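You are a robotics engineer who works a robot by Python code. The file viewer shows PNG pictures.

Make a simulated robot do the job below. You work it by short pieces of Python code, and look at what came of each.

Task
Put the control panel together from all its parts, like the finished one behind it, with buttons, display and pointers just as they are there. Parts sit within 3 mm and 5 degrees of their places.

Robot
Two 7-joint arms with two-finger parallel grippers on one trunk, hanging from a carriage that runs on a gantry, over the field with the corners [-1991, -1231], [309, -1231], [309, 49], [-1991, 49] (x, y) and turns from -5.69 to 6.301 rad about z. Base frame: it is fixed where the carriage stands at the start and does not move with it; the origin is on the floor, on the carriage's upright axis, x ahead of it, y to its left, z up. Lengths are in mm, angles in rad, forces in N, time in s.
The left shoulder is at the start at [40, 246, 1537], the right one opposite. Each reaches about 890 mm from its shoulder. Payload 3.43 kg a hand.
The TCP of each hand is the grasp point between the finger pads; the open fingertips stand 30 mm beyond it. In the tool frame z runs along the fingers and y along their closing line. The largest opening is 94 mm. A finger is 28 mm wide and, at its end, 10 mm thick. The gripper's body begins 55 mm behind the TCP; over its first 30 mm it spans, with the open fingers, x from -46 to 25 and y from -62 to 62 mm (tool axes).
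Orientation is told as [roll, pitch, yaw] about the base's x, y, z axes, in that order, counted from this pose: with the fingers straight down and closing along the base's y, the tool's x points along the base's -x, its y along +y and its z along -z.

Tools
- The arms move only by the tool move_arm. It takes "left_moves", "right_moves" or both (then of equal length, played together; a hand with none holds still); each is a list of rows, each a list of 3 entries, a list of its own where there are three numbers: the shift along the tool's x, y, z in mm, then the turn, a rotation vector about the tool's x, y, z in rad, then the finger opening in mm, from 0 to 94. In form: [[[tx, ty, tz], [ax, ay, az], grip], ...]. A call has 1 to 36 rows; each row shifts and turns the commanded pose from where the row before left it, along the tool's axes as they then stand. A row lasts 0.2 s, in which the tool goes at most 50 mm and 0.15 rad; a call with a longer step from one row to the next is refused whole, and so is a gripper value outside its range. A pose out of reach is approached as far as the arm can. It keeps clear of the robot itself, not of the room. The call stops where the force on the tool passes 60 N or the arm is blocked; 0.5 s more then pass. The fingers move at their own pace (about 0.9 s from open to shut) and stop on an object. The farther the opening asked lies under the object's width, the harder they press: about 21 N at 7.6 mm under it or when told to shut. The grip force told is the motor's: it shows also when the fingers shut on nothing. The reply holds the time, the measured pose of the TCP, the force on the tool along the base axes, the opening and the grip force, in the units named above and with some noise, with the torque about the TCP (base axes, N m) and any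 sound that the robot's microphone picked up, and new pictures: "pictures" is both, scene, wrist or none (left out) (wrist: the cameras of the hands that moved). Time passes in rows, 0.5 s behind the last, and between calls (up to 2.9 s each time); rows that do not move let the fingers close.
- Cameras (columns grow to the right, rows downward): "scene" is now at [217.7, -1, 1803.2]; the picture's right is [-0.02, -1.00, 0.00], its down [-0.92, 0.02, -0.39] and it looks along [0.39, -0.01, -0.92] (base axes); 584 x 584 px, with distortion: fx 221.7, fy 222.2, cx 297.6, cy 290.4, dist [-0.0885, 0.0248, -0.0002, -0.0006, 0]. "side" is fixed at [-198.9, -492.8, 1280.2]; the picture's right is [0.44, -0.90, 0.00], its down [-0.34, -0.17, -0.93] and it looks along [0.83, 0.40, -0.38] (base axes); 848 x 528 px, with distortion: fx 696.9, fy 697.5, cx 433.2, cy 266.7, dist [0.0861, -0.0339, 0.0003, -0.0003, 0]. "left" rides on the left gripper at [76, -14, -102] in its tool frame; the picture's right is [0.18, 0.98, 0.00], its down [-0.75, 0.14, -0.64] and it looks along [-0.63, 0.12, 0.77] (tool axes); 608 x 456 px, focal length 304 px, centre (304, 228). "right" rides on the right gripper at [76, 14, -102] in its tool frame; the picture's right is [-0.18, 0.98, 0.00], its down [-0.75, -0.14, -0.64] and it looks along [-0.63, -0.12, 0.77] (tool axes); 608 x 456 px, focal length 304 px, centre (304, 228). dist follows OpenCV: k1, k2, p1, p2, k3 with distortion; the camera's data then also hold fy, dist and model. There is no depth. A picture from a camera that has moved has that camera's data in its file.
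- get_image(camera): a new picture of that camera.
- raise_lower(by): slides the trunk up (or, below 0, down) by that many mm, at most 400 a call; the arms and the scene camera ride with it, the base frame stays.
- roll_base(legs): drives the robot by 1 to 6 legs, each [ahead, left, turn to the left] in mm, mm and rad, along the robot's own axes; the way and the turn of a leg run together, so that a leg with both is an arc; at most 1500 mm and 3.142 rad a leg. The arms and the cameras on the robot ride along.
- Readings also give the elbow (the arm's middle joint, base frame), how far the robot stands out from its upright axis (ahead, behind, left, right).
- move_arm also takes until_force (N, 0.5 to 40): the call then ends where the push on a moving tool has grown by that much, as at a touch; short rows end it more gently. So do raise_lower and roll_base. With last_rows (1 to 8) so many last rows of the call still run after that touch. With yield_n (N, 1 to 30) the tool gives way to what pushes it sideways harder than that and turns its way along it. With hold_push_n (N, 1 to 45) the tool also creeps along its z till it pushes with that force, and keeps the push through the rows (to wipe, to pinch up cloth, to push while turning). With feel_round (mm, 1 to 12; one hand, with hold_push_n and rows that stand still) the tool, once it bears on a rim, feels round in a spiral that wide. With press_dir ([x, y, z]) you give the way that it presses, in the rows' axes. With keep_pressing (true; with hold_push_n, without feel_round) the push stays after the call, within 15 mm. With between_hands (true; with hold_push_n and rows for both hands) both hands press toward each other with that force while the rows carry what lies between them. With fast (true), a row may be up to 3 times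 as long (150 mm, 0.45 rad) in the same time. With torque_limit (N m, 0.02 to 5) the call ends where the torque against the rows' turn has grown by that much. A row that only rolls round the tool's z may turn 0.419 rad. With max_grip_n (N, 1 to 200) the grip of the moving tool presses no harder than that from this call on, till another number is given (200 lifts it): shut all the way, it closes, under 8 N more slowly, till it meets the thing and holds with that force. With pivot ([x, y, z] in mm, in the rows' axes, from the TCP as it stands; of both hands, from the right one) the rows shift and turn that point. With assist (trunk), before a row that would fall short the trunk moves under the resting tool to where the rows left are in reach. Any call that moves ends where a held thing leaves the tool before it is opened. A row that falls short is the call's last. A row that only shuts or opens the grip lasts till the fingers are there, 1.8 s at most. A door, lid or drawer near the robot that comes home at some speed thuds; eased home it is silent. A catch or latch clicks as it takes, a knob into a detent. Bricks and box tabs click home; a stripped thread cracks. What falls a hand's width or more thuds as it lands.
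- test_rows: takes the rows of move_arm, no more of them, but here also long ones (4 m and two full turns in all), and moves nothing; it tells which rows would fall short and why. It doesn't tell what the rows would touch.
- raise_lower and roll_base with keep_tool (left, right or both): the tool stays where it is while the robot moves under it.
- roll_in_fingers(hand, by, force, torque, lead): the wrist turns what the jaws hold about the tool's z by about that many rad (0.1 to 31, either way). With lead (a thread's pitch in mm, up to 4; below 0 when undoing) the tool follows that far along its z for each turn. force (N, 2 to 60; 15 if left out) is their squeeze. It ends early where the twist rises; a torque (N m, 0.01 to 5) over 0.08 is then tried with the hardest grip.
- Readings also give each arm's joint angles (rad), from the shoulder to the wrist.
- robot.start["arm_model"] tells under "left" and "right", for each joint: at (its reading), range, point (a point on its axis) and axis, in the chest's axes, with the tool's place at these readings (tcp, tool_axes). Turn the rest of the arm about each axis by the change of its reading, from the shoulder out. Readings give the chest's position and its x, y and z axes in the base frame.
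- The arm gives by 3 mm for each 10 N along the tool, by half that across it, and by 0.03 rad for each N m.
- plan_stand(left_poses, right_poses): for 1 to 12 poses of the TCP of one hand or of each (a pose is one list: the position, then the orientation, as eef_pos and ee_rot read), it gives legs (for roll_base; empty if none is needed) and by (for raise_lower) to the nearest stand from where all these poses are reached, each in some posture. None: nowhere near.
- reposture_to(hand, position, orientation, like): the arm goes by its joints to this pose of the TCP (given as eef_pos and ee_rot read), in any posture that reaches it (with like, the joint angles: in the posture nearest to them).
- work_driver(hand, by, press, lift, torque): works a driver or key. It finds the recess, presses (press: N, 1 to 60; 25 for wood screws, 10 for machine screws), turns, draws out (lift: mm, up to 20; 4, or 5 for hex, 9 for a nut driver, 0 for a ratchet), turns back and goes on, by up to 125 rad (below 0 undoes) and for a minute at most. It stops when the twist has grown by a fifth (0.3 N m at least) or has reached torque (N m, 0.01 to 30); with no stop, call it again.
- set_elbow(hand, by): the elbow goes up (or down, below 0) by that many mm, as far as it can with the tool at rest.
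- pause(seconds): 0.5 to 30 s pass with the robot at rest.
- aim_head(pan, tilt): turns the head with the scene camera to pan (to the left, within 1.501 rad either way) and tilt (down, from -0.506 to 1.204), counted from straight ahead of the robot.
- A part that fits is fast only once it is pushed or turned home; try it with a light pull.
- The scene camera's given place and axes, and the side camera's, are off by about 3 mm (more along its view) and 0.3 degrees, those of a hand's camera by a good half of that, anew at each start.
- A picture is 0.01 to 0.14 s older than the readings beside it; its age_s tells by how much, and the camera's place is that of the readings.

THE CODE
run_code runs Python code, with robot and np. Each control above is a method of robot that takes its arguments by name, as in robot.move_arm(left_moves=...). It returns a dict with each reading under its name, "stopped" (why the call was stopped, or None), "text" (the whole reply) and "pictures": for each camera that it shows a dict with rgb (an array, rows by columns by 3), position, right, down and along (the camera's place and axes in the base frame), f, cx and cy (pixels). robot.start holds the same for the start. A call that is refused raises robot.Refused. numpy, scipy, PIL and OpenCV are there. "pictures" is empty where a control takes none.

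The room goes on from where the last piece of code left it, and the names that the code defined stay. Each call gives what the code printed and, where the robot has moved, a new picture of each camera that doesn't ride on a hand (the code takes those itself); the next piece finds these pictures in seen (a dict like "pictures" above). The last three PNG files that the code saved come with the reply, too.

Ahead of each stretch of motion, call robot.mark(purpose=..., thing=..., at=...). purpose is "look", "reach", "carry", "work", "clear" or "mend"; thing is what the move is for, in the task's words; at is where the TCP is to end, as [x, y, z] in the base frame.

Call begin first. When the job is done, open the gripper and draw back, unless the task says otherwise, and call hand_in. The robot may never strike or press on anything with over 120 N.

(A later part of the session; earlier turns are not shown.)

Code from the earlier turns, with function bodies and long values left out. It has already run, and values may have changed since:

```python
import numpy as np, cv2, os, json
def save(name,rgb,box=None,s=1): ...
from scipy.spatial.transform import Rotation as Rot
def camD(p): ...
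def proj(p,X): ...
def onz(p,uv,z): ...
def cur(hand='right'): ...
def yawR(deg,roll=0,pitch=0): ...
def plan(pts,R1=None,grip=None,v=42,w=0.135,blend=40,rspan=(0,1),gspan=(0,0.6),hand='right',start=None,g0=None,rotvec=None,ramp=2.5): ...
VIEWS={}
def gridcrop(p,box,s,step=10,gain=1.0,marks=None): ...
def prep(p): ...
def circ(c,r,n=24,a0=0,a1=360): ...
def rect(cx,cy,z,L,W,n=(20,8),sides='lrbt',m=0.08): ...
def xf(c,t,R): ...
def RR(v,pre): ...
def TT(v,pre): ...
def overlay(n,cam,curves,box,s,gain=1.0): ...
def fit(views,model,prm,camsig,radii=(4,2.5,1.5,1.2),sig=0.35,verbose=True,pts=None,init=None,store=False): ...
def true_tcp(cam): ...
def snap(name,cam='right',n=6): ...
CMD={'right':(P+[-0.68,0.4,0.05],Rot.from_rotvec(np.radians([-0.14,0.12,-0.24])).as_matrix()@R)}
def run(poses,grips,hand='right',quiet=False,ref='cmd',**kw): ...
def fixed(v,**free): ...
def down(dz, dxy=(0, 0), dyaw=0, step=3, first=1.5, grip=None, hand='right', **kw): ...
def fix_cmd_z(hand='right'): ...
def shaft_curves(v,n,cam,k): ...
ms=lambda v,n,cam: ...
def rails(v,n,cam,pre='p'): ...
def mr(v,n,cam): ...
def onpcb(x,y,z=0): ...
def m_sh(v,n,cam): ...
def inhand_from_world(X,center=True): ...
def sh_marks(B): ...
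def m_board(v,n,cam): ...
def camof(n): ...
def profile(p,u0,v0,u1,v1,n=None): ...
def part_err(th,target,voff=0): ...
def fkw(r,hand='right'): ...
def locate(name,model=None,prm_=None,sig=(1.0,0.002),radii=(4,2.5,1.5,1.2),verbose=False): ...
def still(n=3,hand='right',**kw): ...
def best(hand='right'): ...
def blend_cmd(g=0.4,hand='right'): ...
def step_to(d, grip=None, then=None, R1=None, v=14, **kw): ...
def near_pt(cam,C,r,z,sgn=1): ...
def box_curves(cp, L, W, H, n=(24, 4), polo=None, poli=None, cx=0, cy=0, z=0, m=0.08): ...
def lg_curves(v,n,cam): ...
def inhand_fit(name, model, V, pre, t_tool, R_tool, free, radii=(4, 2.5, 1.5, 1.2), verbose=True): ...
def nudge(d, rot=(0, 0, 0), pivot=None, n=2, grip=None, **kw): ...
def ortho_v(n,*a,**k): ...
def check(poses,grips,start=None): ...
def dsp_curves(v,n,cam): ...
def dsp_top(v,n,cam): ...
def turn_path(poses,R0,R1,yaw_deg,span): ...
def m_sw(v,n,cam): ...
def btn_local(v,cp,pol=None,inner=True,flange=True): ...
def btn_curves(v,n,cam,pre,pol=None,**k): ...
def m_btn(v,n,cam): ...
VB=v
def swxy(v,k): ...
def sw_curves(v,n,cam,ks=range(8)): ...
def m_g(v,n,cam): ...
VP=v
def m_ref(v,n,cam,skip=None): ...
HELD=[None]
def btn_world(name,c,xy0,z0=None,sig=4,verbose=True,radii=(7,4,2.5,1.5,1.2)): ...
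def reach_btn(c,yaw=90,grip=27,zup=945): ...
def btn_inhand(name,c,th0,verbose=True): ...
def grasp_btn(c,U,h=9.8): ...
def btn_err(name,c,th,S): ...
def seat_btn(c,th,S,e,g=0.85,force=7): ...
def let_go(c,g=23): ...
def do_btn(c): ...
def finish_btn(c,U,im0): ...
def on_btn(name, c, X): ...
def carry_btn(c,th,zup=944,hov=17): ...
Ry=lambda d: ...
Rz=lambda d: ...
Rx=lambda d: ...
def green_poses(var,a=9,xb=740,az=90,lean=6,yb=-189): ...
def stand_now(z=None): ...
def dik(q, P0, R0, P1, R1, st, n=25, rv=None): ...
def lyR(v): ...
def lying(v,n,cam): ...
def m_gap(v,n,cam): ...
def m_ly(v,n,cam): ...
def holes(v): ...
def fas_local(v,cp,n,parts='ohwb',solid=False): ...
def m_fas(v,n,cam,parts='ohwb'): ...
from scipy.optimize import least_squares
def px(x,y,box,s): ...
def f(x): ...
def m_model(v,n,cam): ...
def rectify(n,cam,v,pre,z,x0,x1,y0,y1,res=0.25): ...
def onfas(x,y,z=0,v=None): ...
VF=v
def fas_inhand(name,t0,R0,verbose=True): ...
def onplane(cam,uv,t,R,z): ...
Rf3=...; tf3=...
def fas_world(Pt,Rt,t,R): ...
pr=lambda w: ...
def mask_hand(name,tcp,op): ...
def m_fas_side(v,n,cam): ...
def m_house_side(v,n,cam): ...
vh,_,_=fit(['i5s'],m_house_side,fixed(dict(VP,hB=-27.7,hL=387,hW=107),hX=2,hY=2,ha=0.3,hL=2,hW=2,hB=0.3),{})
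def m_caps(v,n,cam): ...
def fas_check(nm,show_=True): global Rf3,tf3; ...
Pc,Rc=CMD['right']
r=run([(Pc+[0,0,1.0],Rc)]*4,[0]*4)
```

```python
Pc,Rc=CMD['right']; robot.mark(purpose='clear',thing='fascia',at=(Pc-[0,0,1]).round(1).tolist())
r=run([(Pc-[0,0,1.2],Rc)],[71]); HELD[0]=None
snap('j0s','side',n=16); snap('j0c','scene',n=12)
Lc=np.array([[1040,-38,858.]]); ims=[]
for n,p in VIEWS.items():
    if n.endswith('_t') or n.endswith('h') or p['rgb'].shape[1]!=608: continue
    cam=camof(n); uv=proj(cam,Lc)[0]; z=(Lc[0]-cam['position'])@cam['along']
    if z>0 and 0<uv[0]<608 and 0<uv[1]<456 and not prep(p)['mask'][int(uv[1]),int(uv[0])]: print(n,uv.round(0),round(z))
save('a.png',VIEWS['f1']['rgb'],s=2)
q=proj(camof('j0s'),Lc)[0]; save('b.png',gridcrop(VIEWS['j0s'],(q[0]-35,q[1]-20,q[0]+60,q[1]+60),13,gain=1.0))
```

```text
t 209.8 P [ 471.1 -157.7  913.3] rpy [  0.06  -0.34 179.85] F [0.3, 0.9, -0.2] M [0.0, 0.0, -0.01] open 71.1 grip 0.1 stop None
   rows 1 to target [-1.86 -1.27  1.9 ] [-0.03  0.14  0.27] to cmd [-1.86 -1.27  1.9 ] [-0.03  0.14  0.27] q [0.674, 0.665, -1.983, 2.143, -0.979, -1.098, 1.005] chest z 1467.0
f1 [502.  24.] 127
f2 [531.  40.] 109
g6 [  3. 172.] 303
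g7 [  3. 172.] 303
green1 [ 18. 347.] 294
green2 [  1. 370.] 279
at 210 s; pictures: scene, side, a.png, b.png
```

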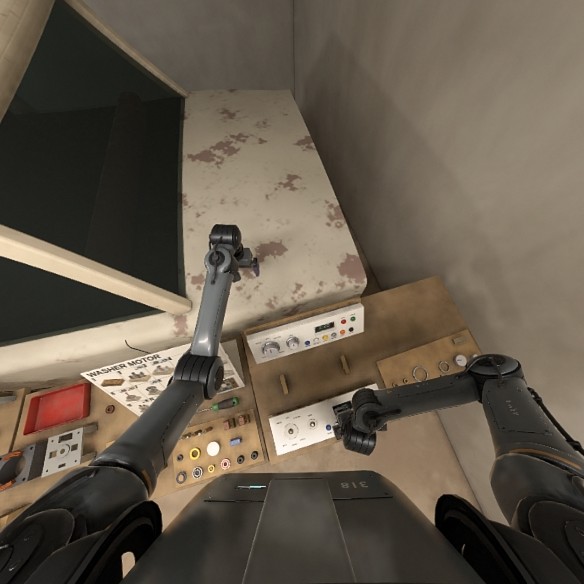

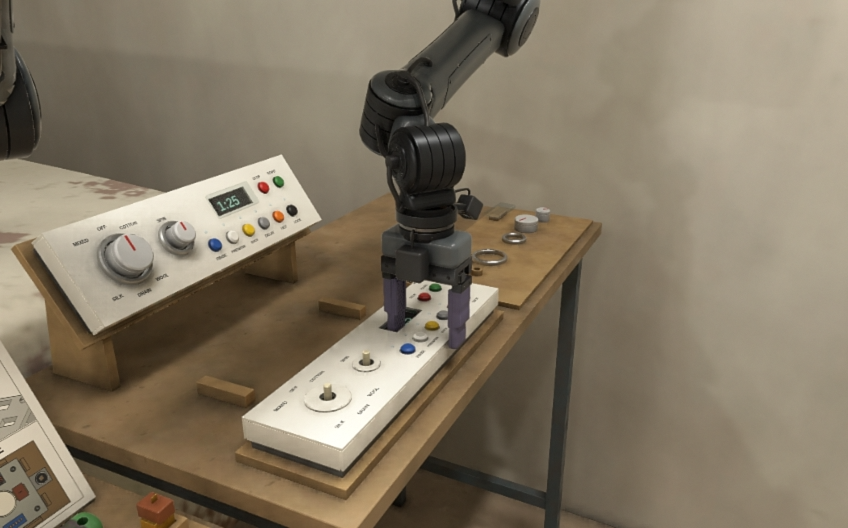

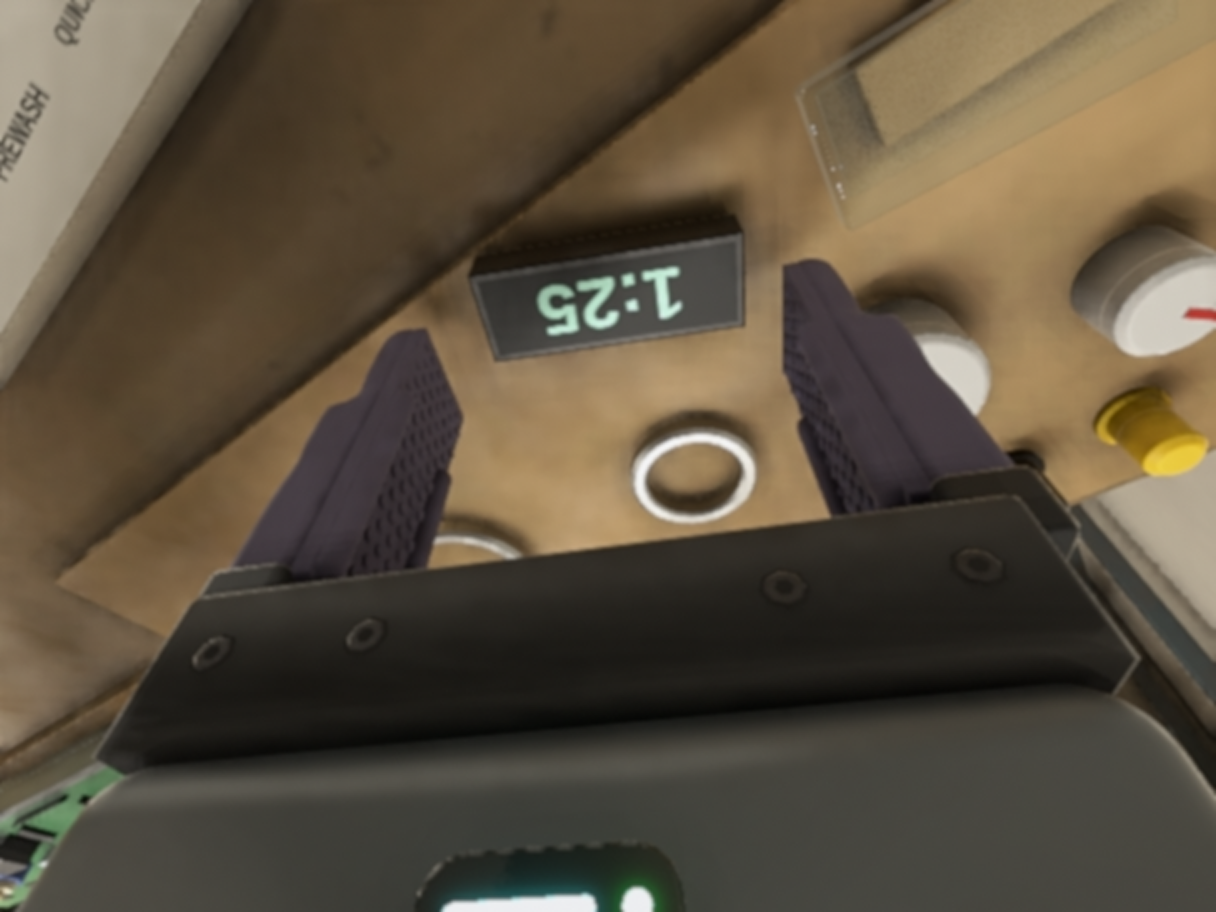

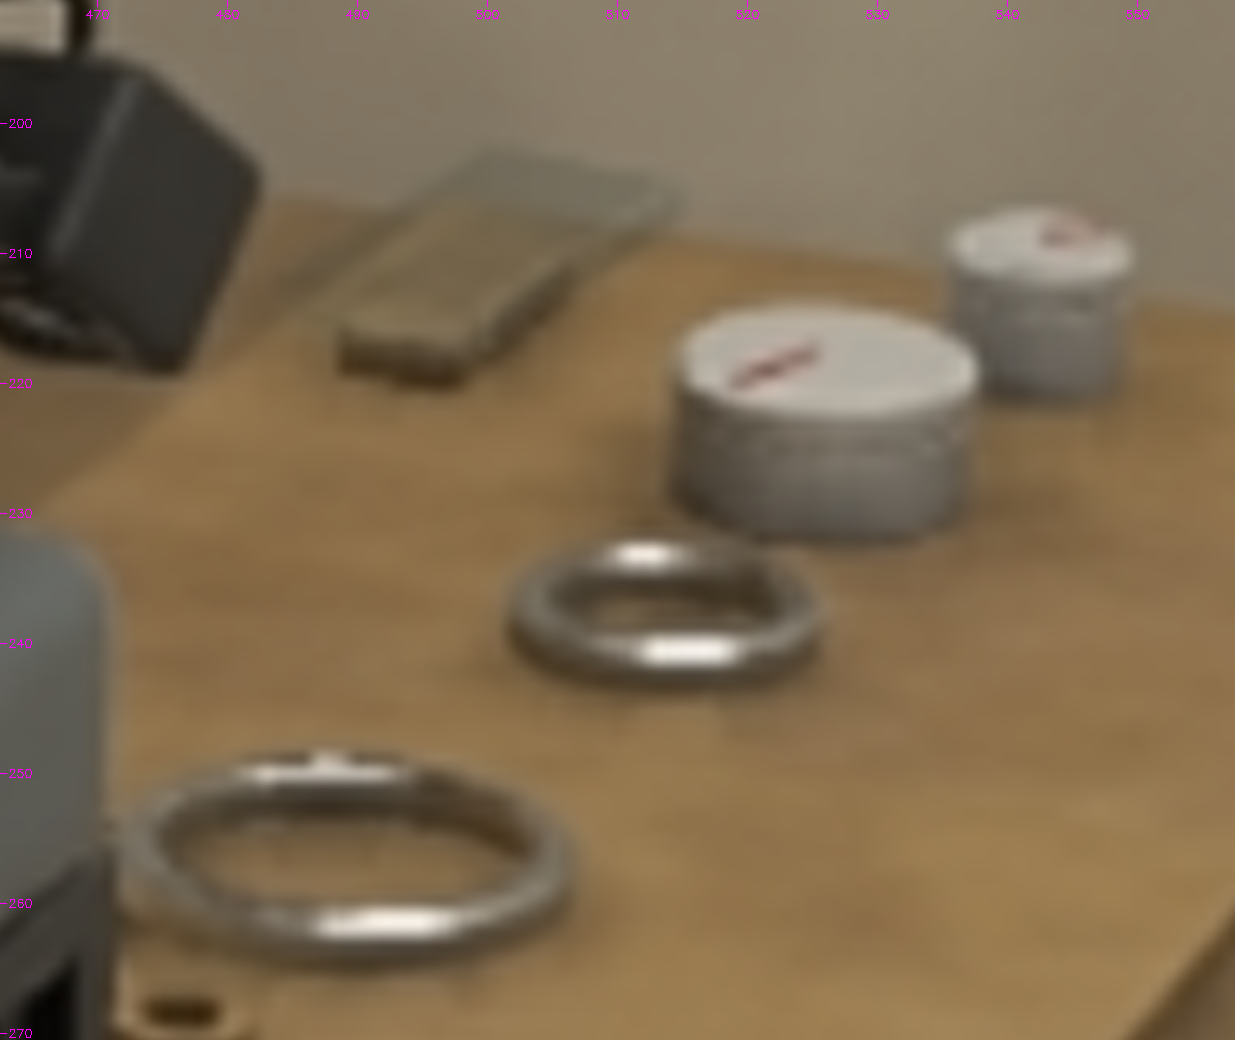

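```python
def st2(p,box,s):
    im=gridcrop(p,box,s,step=0).astype(float); lo,hi=np.percentile(im,(1,99),axis=(0,1)); return np.clip((im-lo)/(hi-lo)*255,0,255).astype(np.uint8)
save('a.png',np.vstack([gridcrop(VIEWS['f1'],(390,0,608,125),6,gain=1.2,step=20),gridcrop(VIEWS['f2'],(390,0,608,125),6,gain=1.2,step=20)]))
o=[ortho_v(n,985,1100,-80,5,857,0.2,20) for n in('f1','f2','green1','g6s','i1s' and 'g2c','j0s')]
save('b.png',np.vstack([np.hstack(o[:3]),np.hstack(o[3:])]))
save('c.png',gridcrop(VIEWS['green1'],(0,320,75,395),10,gain=1.3))
```

```text
at 210 s; pictures: a.png, b.png, c.png
```

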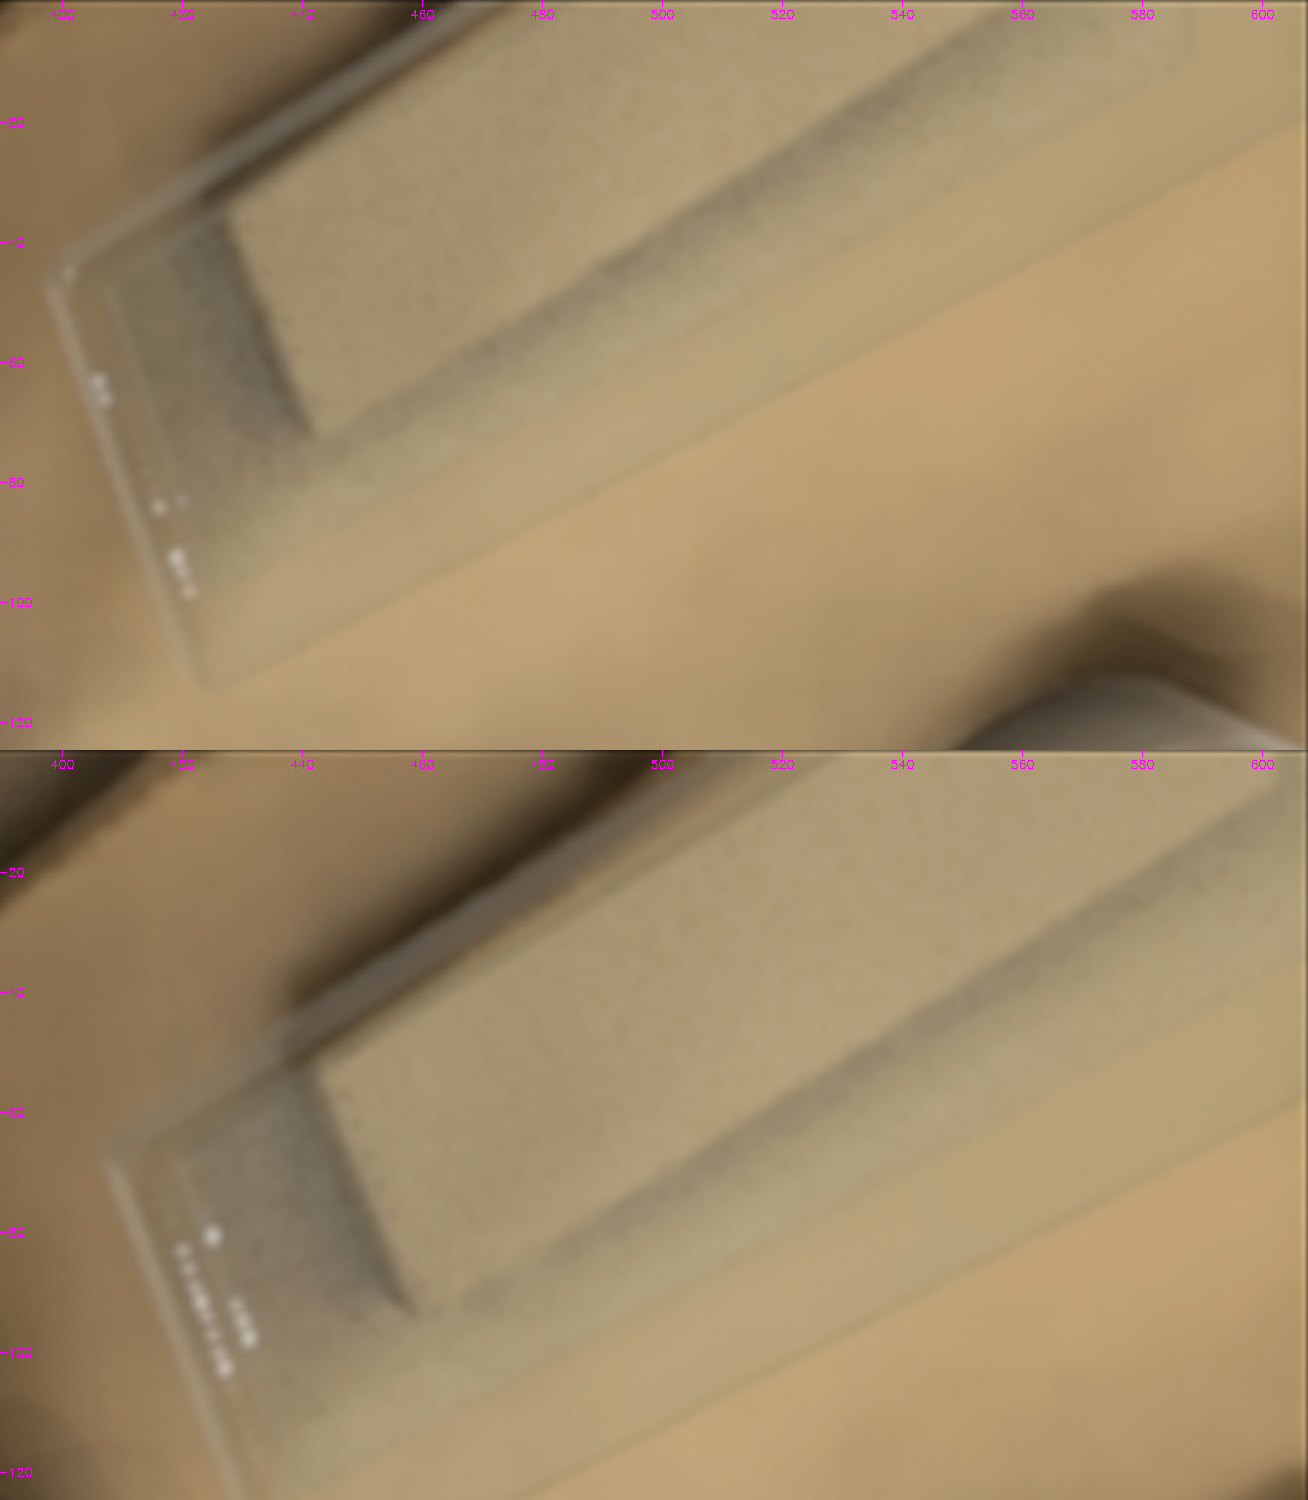

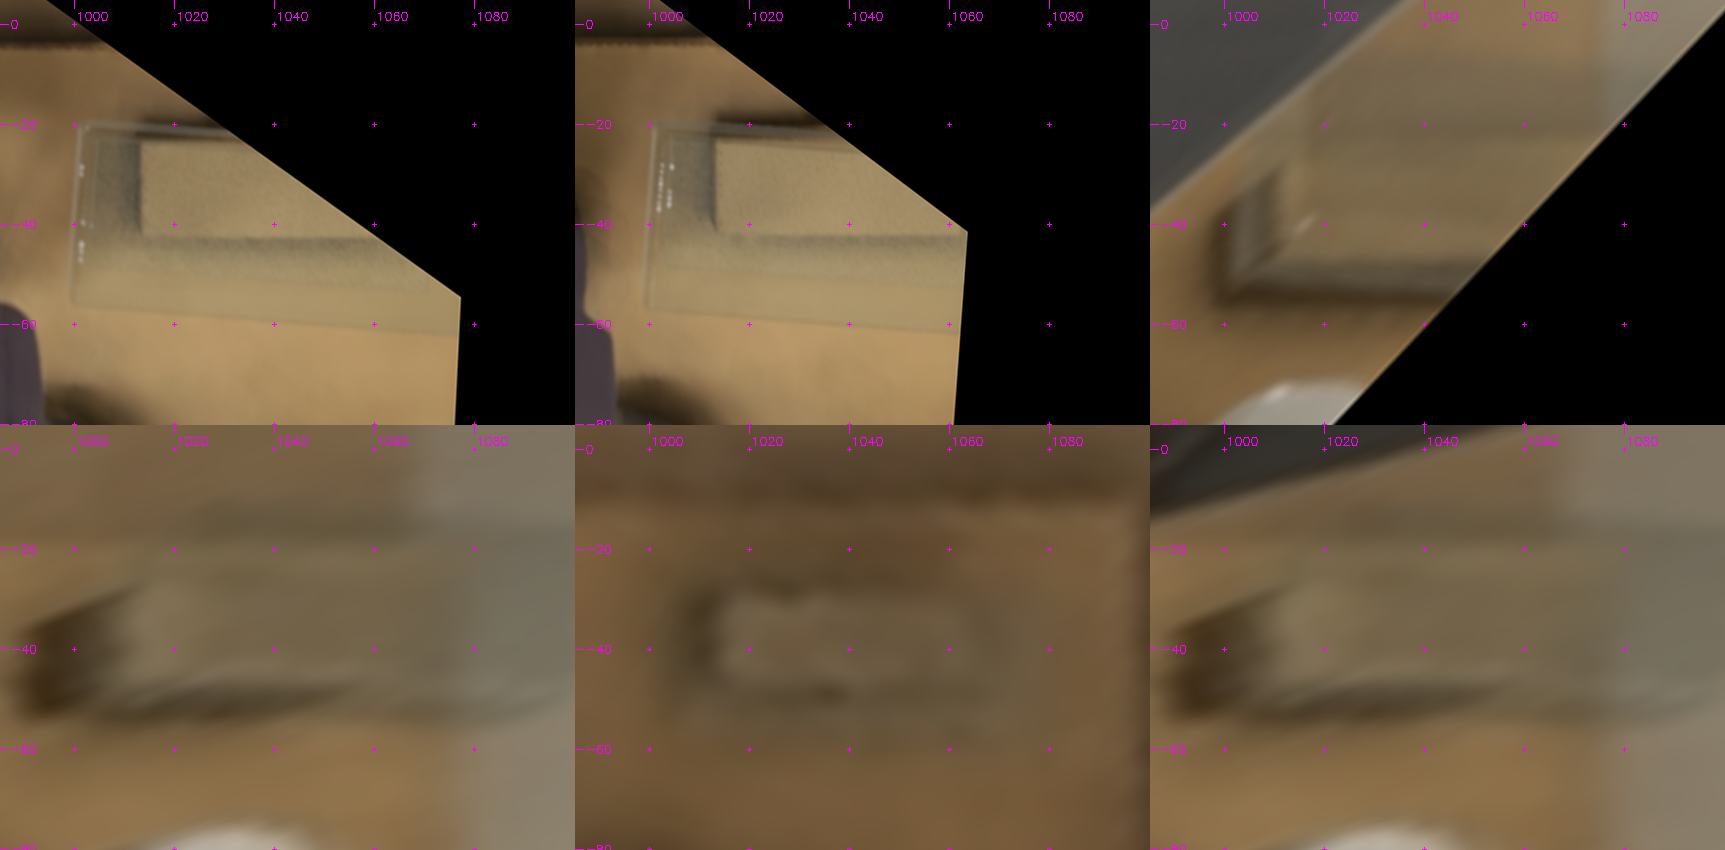

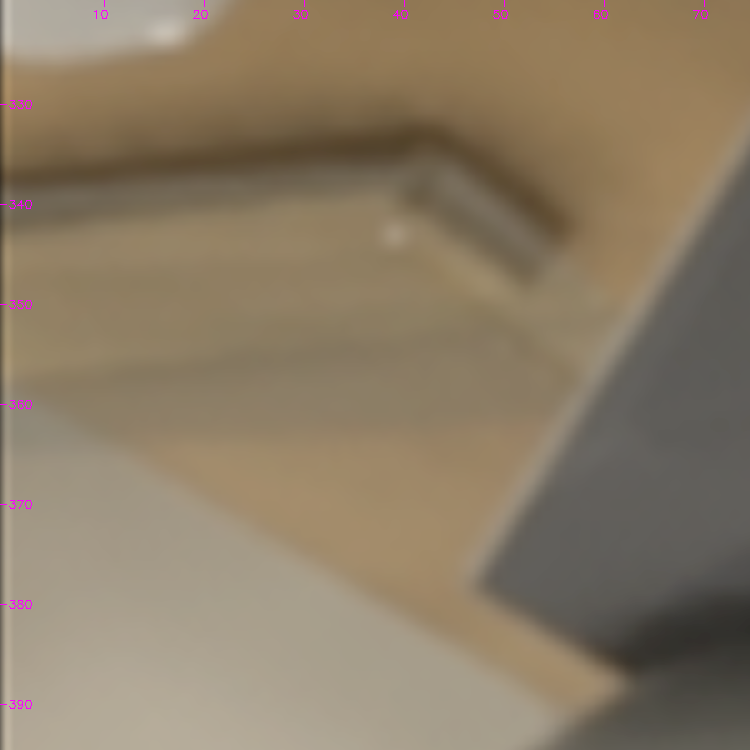

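```python
def ldist(cam,A,B,uv):
    a,b=proj(cam,np.array([A,B])); d=(b-a)/np.linalg.norm(b-a); return (np.array(uv)-a)@np.array([-d[1],d[0]])
print(camof('f1')['position'],camof('f2')['position'],camof('green1')['position'])
def lens_pts(x):
    nx,ny,nz,na,L,W,T,l,w,D=x; R=Rz(na); t=np.array([nx,ny,nz])
    return (lambda sx,sy,lv:t+R@np.array([sx*(L if lv<2 else l)/2,sy*(W if lv<2 else w)/2,[0,-T,-T,-T-D][lv]]))
F1=lambda x,y:px(x,y,(390,0),6); F2=lambda x,y:px(x,y-750,(390,0),6); G1=lambda x,y:px(x,y,(0,320),10)
q=proj(camof('j0s'),Lc)[0]; SS=lambda x,y:px(x,y,(int(q[0]-35),int(q[1]-20)),13)
def f(x):
    C=lens_pts(x); c1,c2,c3,c4=[camof(n) for n in('f1','f2','green1','j0s')]; r=[]
    r+=list(proj(c1,C(-1,-1,0))-F1(210,692)); r+=list(proj(c1,C(-1,1,0))-F1(43,285)); r+=[ldist(c1,C(-1,-1,0),C(1,-1,0),F1(1300,124))]
    r+=list(proj(c2,C(-1,1,0))-F2(100,1160)); r+=[ldist(c2,C(-1,-1,0),C(1,-1,0),F2(1300,1100)),ldist(c2,C(-1,-1,0),C(1,-1,0),F2(560,1490)),ldist(c2,C(-1,-1,0),C(-1,1,0),F2(228,1490))]
    r+=[ldist(c1,C(-1,1,1),C(1,1,1),F1(300,97)),ldist(c2,C(-1,1,1),C(1,1,1),F2(500,882))]
    r+=[ldist(c3,C(-1,1,0),C(1,1,0),G1(160,447)),ldist(c3,C(-1,1,0),C(1,1,0),G1(530,422))]
    r+=list(proj(c4,C(1,1,0))-SS(490,143))+list(proj(c4,C(1,-1,0))-SS(692,185))
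    r+=list(0.5*(proj(c1,C(1,-1,3))-F1(1195,55)))+list(0.5*(proj(c1,C(-1,-1,3))-F1(200,600)))+list(0.5*(proj(c2,C(-1,-1,3))-F2(300,1490)))
    r+=[(x[7]-65.5)/1,(x[8]-23.5)/1,(x[9]-3)/2,(x[6]-4)/2]
    return np.array(r)
s=least_squares(f,[1040,-38,862,-4,76,34,4,65,23,3]); print(s.x.round(2),s.fun.round(1))
```

```text
[ 981.14   24.35 1010.01] [985.27  25.74 984.17] [ 717.02 -258.96 1008.67]
[1036.75  -37.5   865.21   -4.23   76.72   34.7     4.41   66.75   23.94    1.67] [-2.2  2.4  0.  -1.1  0.7  1.3  0.5 -0.6  0.8 -0.7  0.3 -0.7 -0.3  0.1 -1.7  0.8 -1.4  0.2 -0.5 -0.4  1.2 -1.   0.2  0.1  1.3  0.4 -0.7  0.2]
at 210 s; pictures: none, as the robot has not moved
```

```python
cam=camof('g2c')
for uv in[(905/2,885/2),(945/2,1000/2),(735/2,555/2),(755/2,575/2)]: print(onz(cam,uv,0.))
cam=camof('green1')
for uv in[(100,3),(128,60),(145,92)]: print(onz(cam,uv,0.))
cam=camof('g2s'); print(onz(cam,(1202/2,447/2),841.4),onz(cam,(1130/2,1022/2),0.),onz(cam,(1240/2,1052/2),0.))
N0=np.array([1037,-37.5,865.]); blend_cmd(0.5); Pc,Rc=CMD['right']
poses,grips=plan([(Pc[0],Pc[1],952),(N0[0],N0[1],955),(N0[0],N0[1],914)],yawR(175.8),44,start=CMD['right'],v=46,blend=22,gspan=(0.1,1),rspan=(0.1,0.9),ramp=3.5)
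check(poses,grips)
```

```text
[1278.64 -705.54    0.  ]
[ 1236.28 -1024.29     0.  ]
[1193.69  643.74    0.  ]
[1239.4  530.6    0. ]
[1265.06 -300.24   -0.  ]
[1266.3  -162.21    0.  ]
[1263.16  -70.14   -0.  ]
[1106.51 -224.82  841.4 ] [1256.2  -173.69    0.  ] [1267.05 -311.55    0.  ]
18 every row is in reach
at 210 s; pictures: scene, side
```

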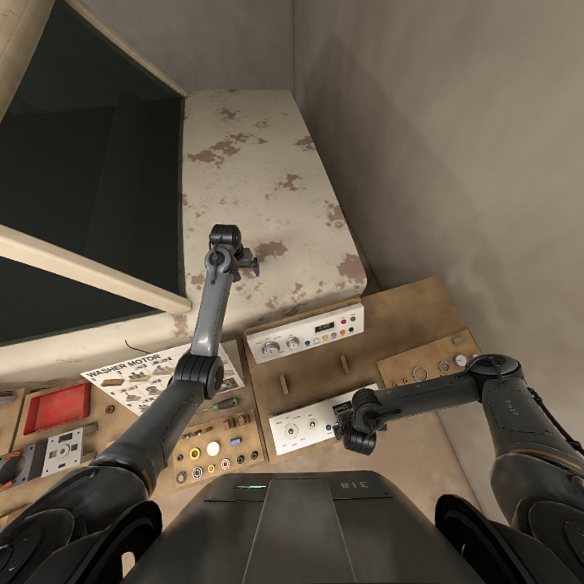

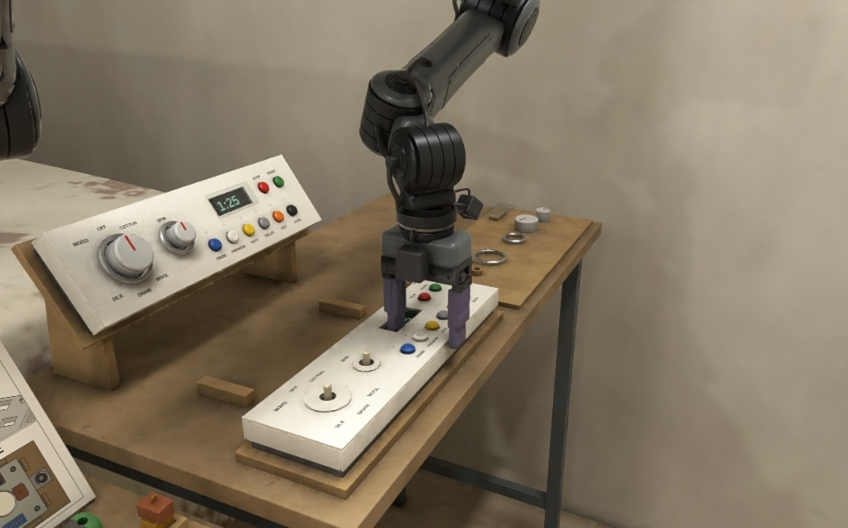

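```python
robot.mark(purpose='reach',thing='display window lens',at=[1037,-37.5,891])
r=run(poses,grips); snap('k1',n=12); snap('k1s','side',n=16); snap('k1c','scene',n=8)
save('a.png',VIEWS['k1']['rgb'],s=2); save('b.png',st2(VIEWS['k1'],(225,30,385,230),6))
save('c.png',gridcrop(VIEWS['k1s'],(220,270,520,510),5,gain=0.8,step=20))
```

```text
t 213.8 P [1037.5  -38.   913.7] rpy [  0.17  -0.17 175.78] F [-0.5, 0.0, -0.1] M [-0.05, 0.01, -0.03] open 44.0 grip 0.0 stop None
   rows 18 to target [ 0.5 -0.5 -0.3] [-0.16  0.18 -0.02] to cmd [ 0.5 -0.5 -0.3] [-0.16  0.18 -0.02] q [0.955, 1.166, -1.78, 0.923, -0.789, 0.237, -0.314] chest z 1467.3
at 214 s; pictures: scene, side, a.png, b.png, c.png
```

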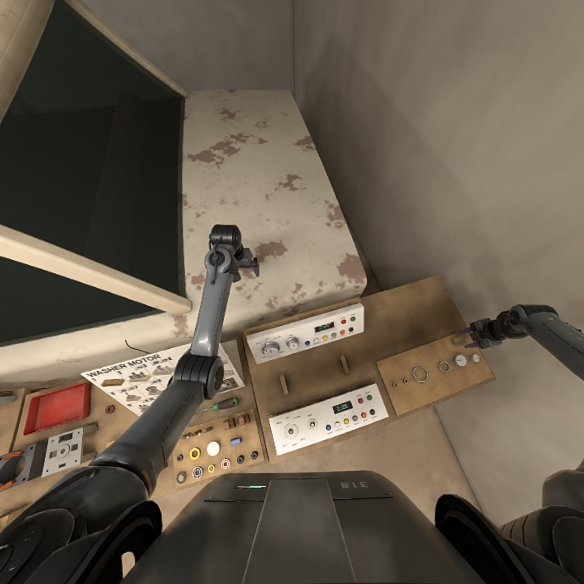

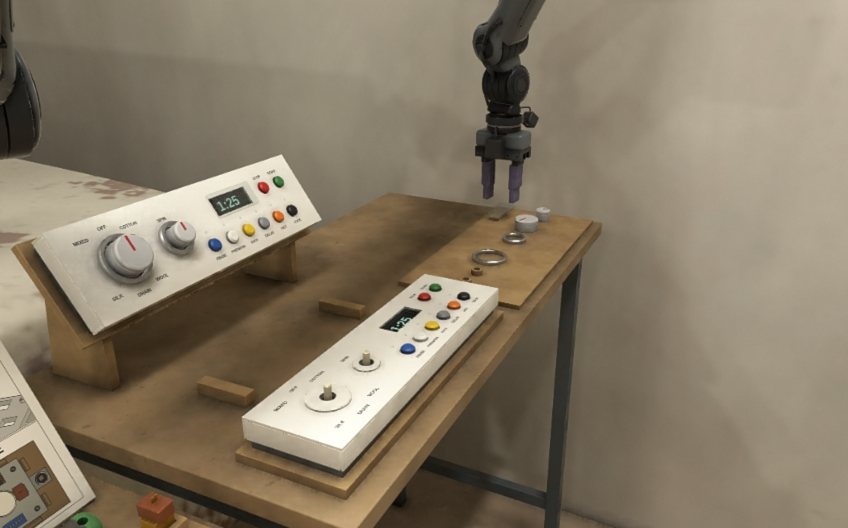

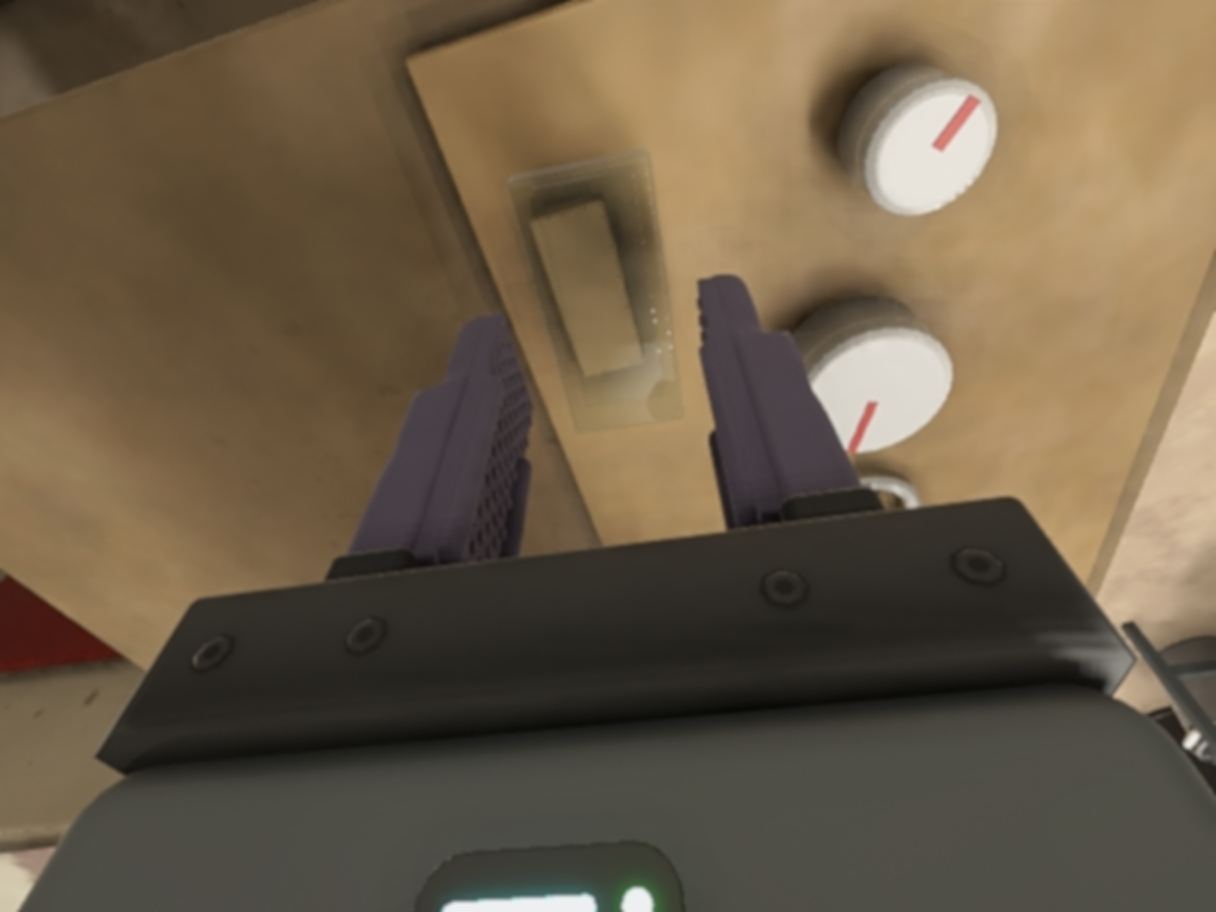

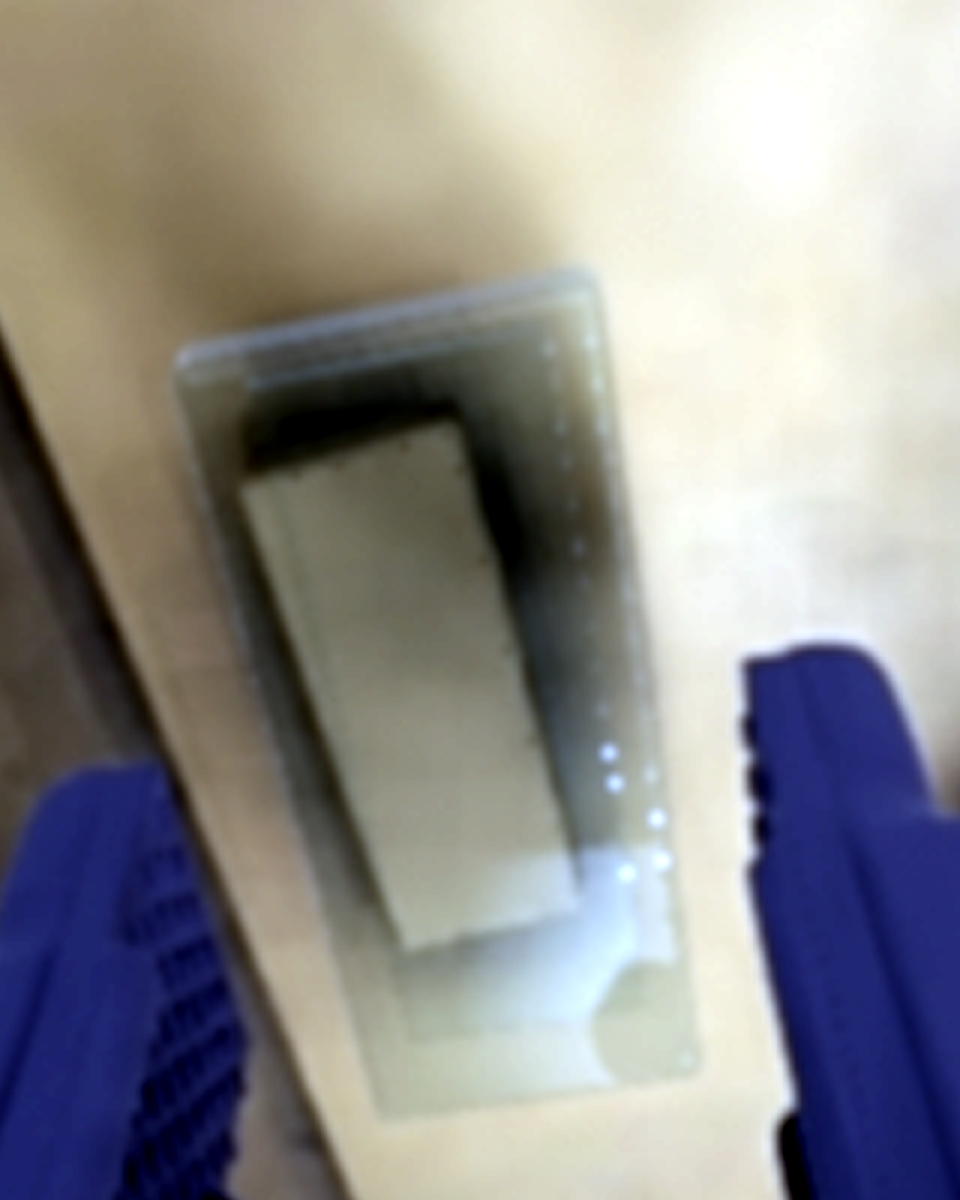

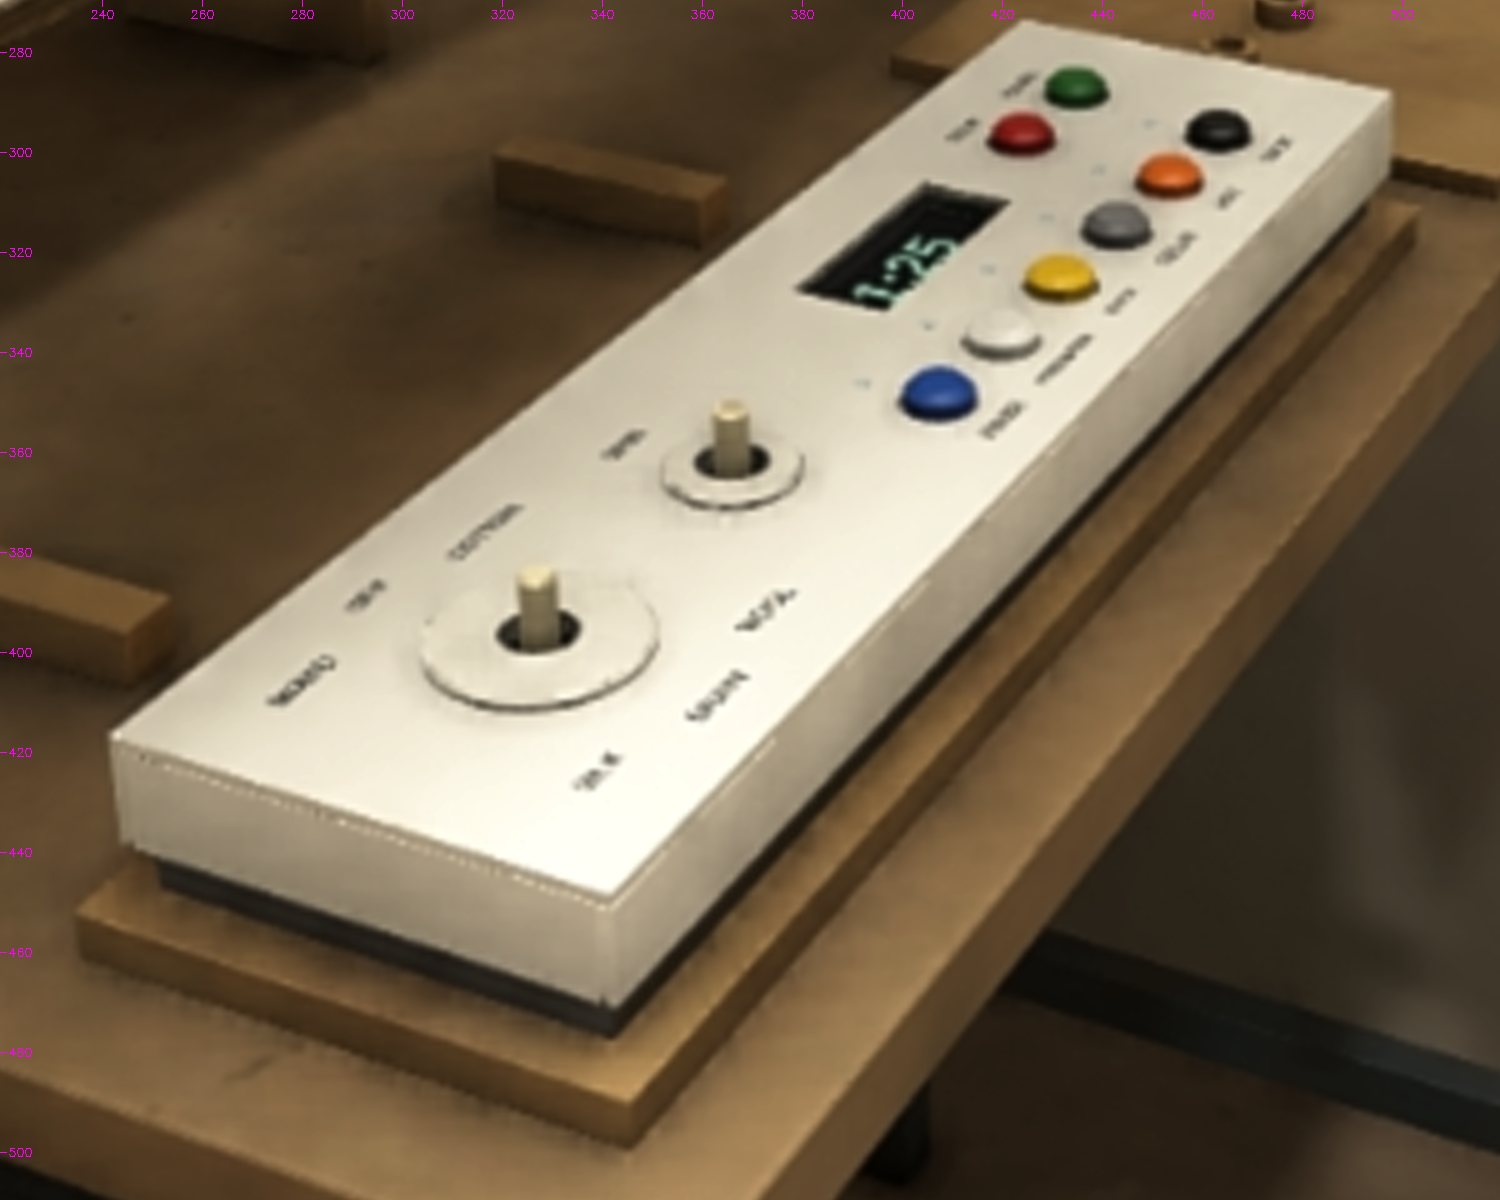

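```python
def boost(n,g=4):
    p=prep(VIEWS[n]); VIEWS[n+'b']=dict(p,F=p['F']*g); return n+'b'
VN=dict(nx=1036.8,ny=-37.5,nz=865.,na=-4.2,nL=76.5,nW=34.6,nT=5.,pl=65.5,pw=23.6,nD=3.,rx=1036.,ry=-37.5,rz=856.,ra=0.,rL=47.,rW=19.)
def lens_local(v,cp,plug=True,pol=(1,0.1,-0.8)):
    o=box_curves(cp,v['nL'],v['nW'],v['nT'],(20,10),polo=pol,m=0.1)
    if plug:
        for s_,vis in (('l',cp[0]<-v['pl']/2),('r',cp[0]>v['pl']/2),('b',cp[1]<-v['pw']/2),('t',cp[1]>v['pw']/2)):
            if not vis: o.append((rect(0,0,-v['nT'],v['pl'],v['pw'],(14,8),s_,0.1),(1,0.3,-0.4)))
    return o
def m_lens(v,n,cam):
    t,R=TT(v,'n'),RR(v,'n'); cp=R.T@(cam['position']-t)
    o=[(xf(c,t,R),p_) for c,p_ in lens_local(v,cp,plug=n[0] in 'fk' and not n.endswith('s'))]
    t,R=TT(v,'r'),RR(v,'r')
    if n[0] in 'fk' and not n.endswith('s'): o.append((xf(rect(0,0,0,v['rL'],v['rW'],(12,8),m=0.12),t,R),-1))
    return o
vs=[boost(n) for n in('k1','f1','f2','green1')]
def show_lens(v,cams):
    a=overlay('k1',cams['k1b'],m_lens(v,'k1b',cams['k1b']),(245,65,355,225),7,1.0)
    b=overlay('f1',cams['f1b'],m_lens(v,'f1b',cams['f1b']),(390,0,608,125),4,1.0); c=overlay('f2',cams['f2b'],m_lens(v,'f2b',cams['f2b']),(390,0,608,155),4,1.0)
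    save('a.png',np.hstack([a,np.vstack([b,c])]))
    save('b.png',np.hstack([overlay('green1',cams['green1b'],m_lens(v,'green1b',cams['green1b']),(0,320,75,395),8,1.3),overlay('j0s',camof('j0s'),m_lens(v,'j0s',camof('j0s')),(475,190,525,240),12,1.0)]))
v,cams,ds=fit(vs,m_lens,fixed(VN,nx=2,ny=2,nz=3,na=1,nL=2,nW=2,nT=2,pl=1,pw=1,rx=2,ry=2,rz=2,ra=0.3,rL=4,rW=2),{n:(0.7,0.002) for n in vs},radii=(5,3,2,1.5,1.2)); show_lens(v,cams)
```

```text
nx=1036.37(0.41)  ny=-37.64(0.42)  nz=865.70(0.64)  na=-4.51(0.12)  nL=74.78(0.38)  nW=33.89(0.19)  nT=9.30(0.26)  pl=67.43(0.62)  pw=27.75(0.22)  rx=1038.26(0.42)  ry=-37.39(0.43)  rz=854.88(0.67)  ra=0.14(0.23)  rL=49.33(0.25)  rW=27.33(0.22)
   k1b 113 med|r| 0.23 [-0.33  0.02 -0.05 -0.03  0.04  0.2 ]
   f1b 62 med|r| 0.16 [-0.   -0.24 -0.19 -0.1   0.04 -0.12]
   f2b 66 med|r| 0.20 [-0.1  -0.    0.11  0.24 -0.2  -0.39]
   green1b 31 med|r| 0.37 [ 0.2   0.23  0.23  0.13 -0.55  0.13]
at 214 s; pictures: a.png, b.png
```

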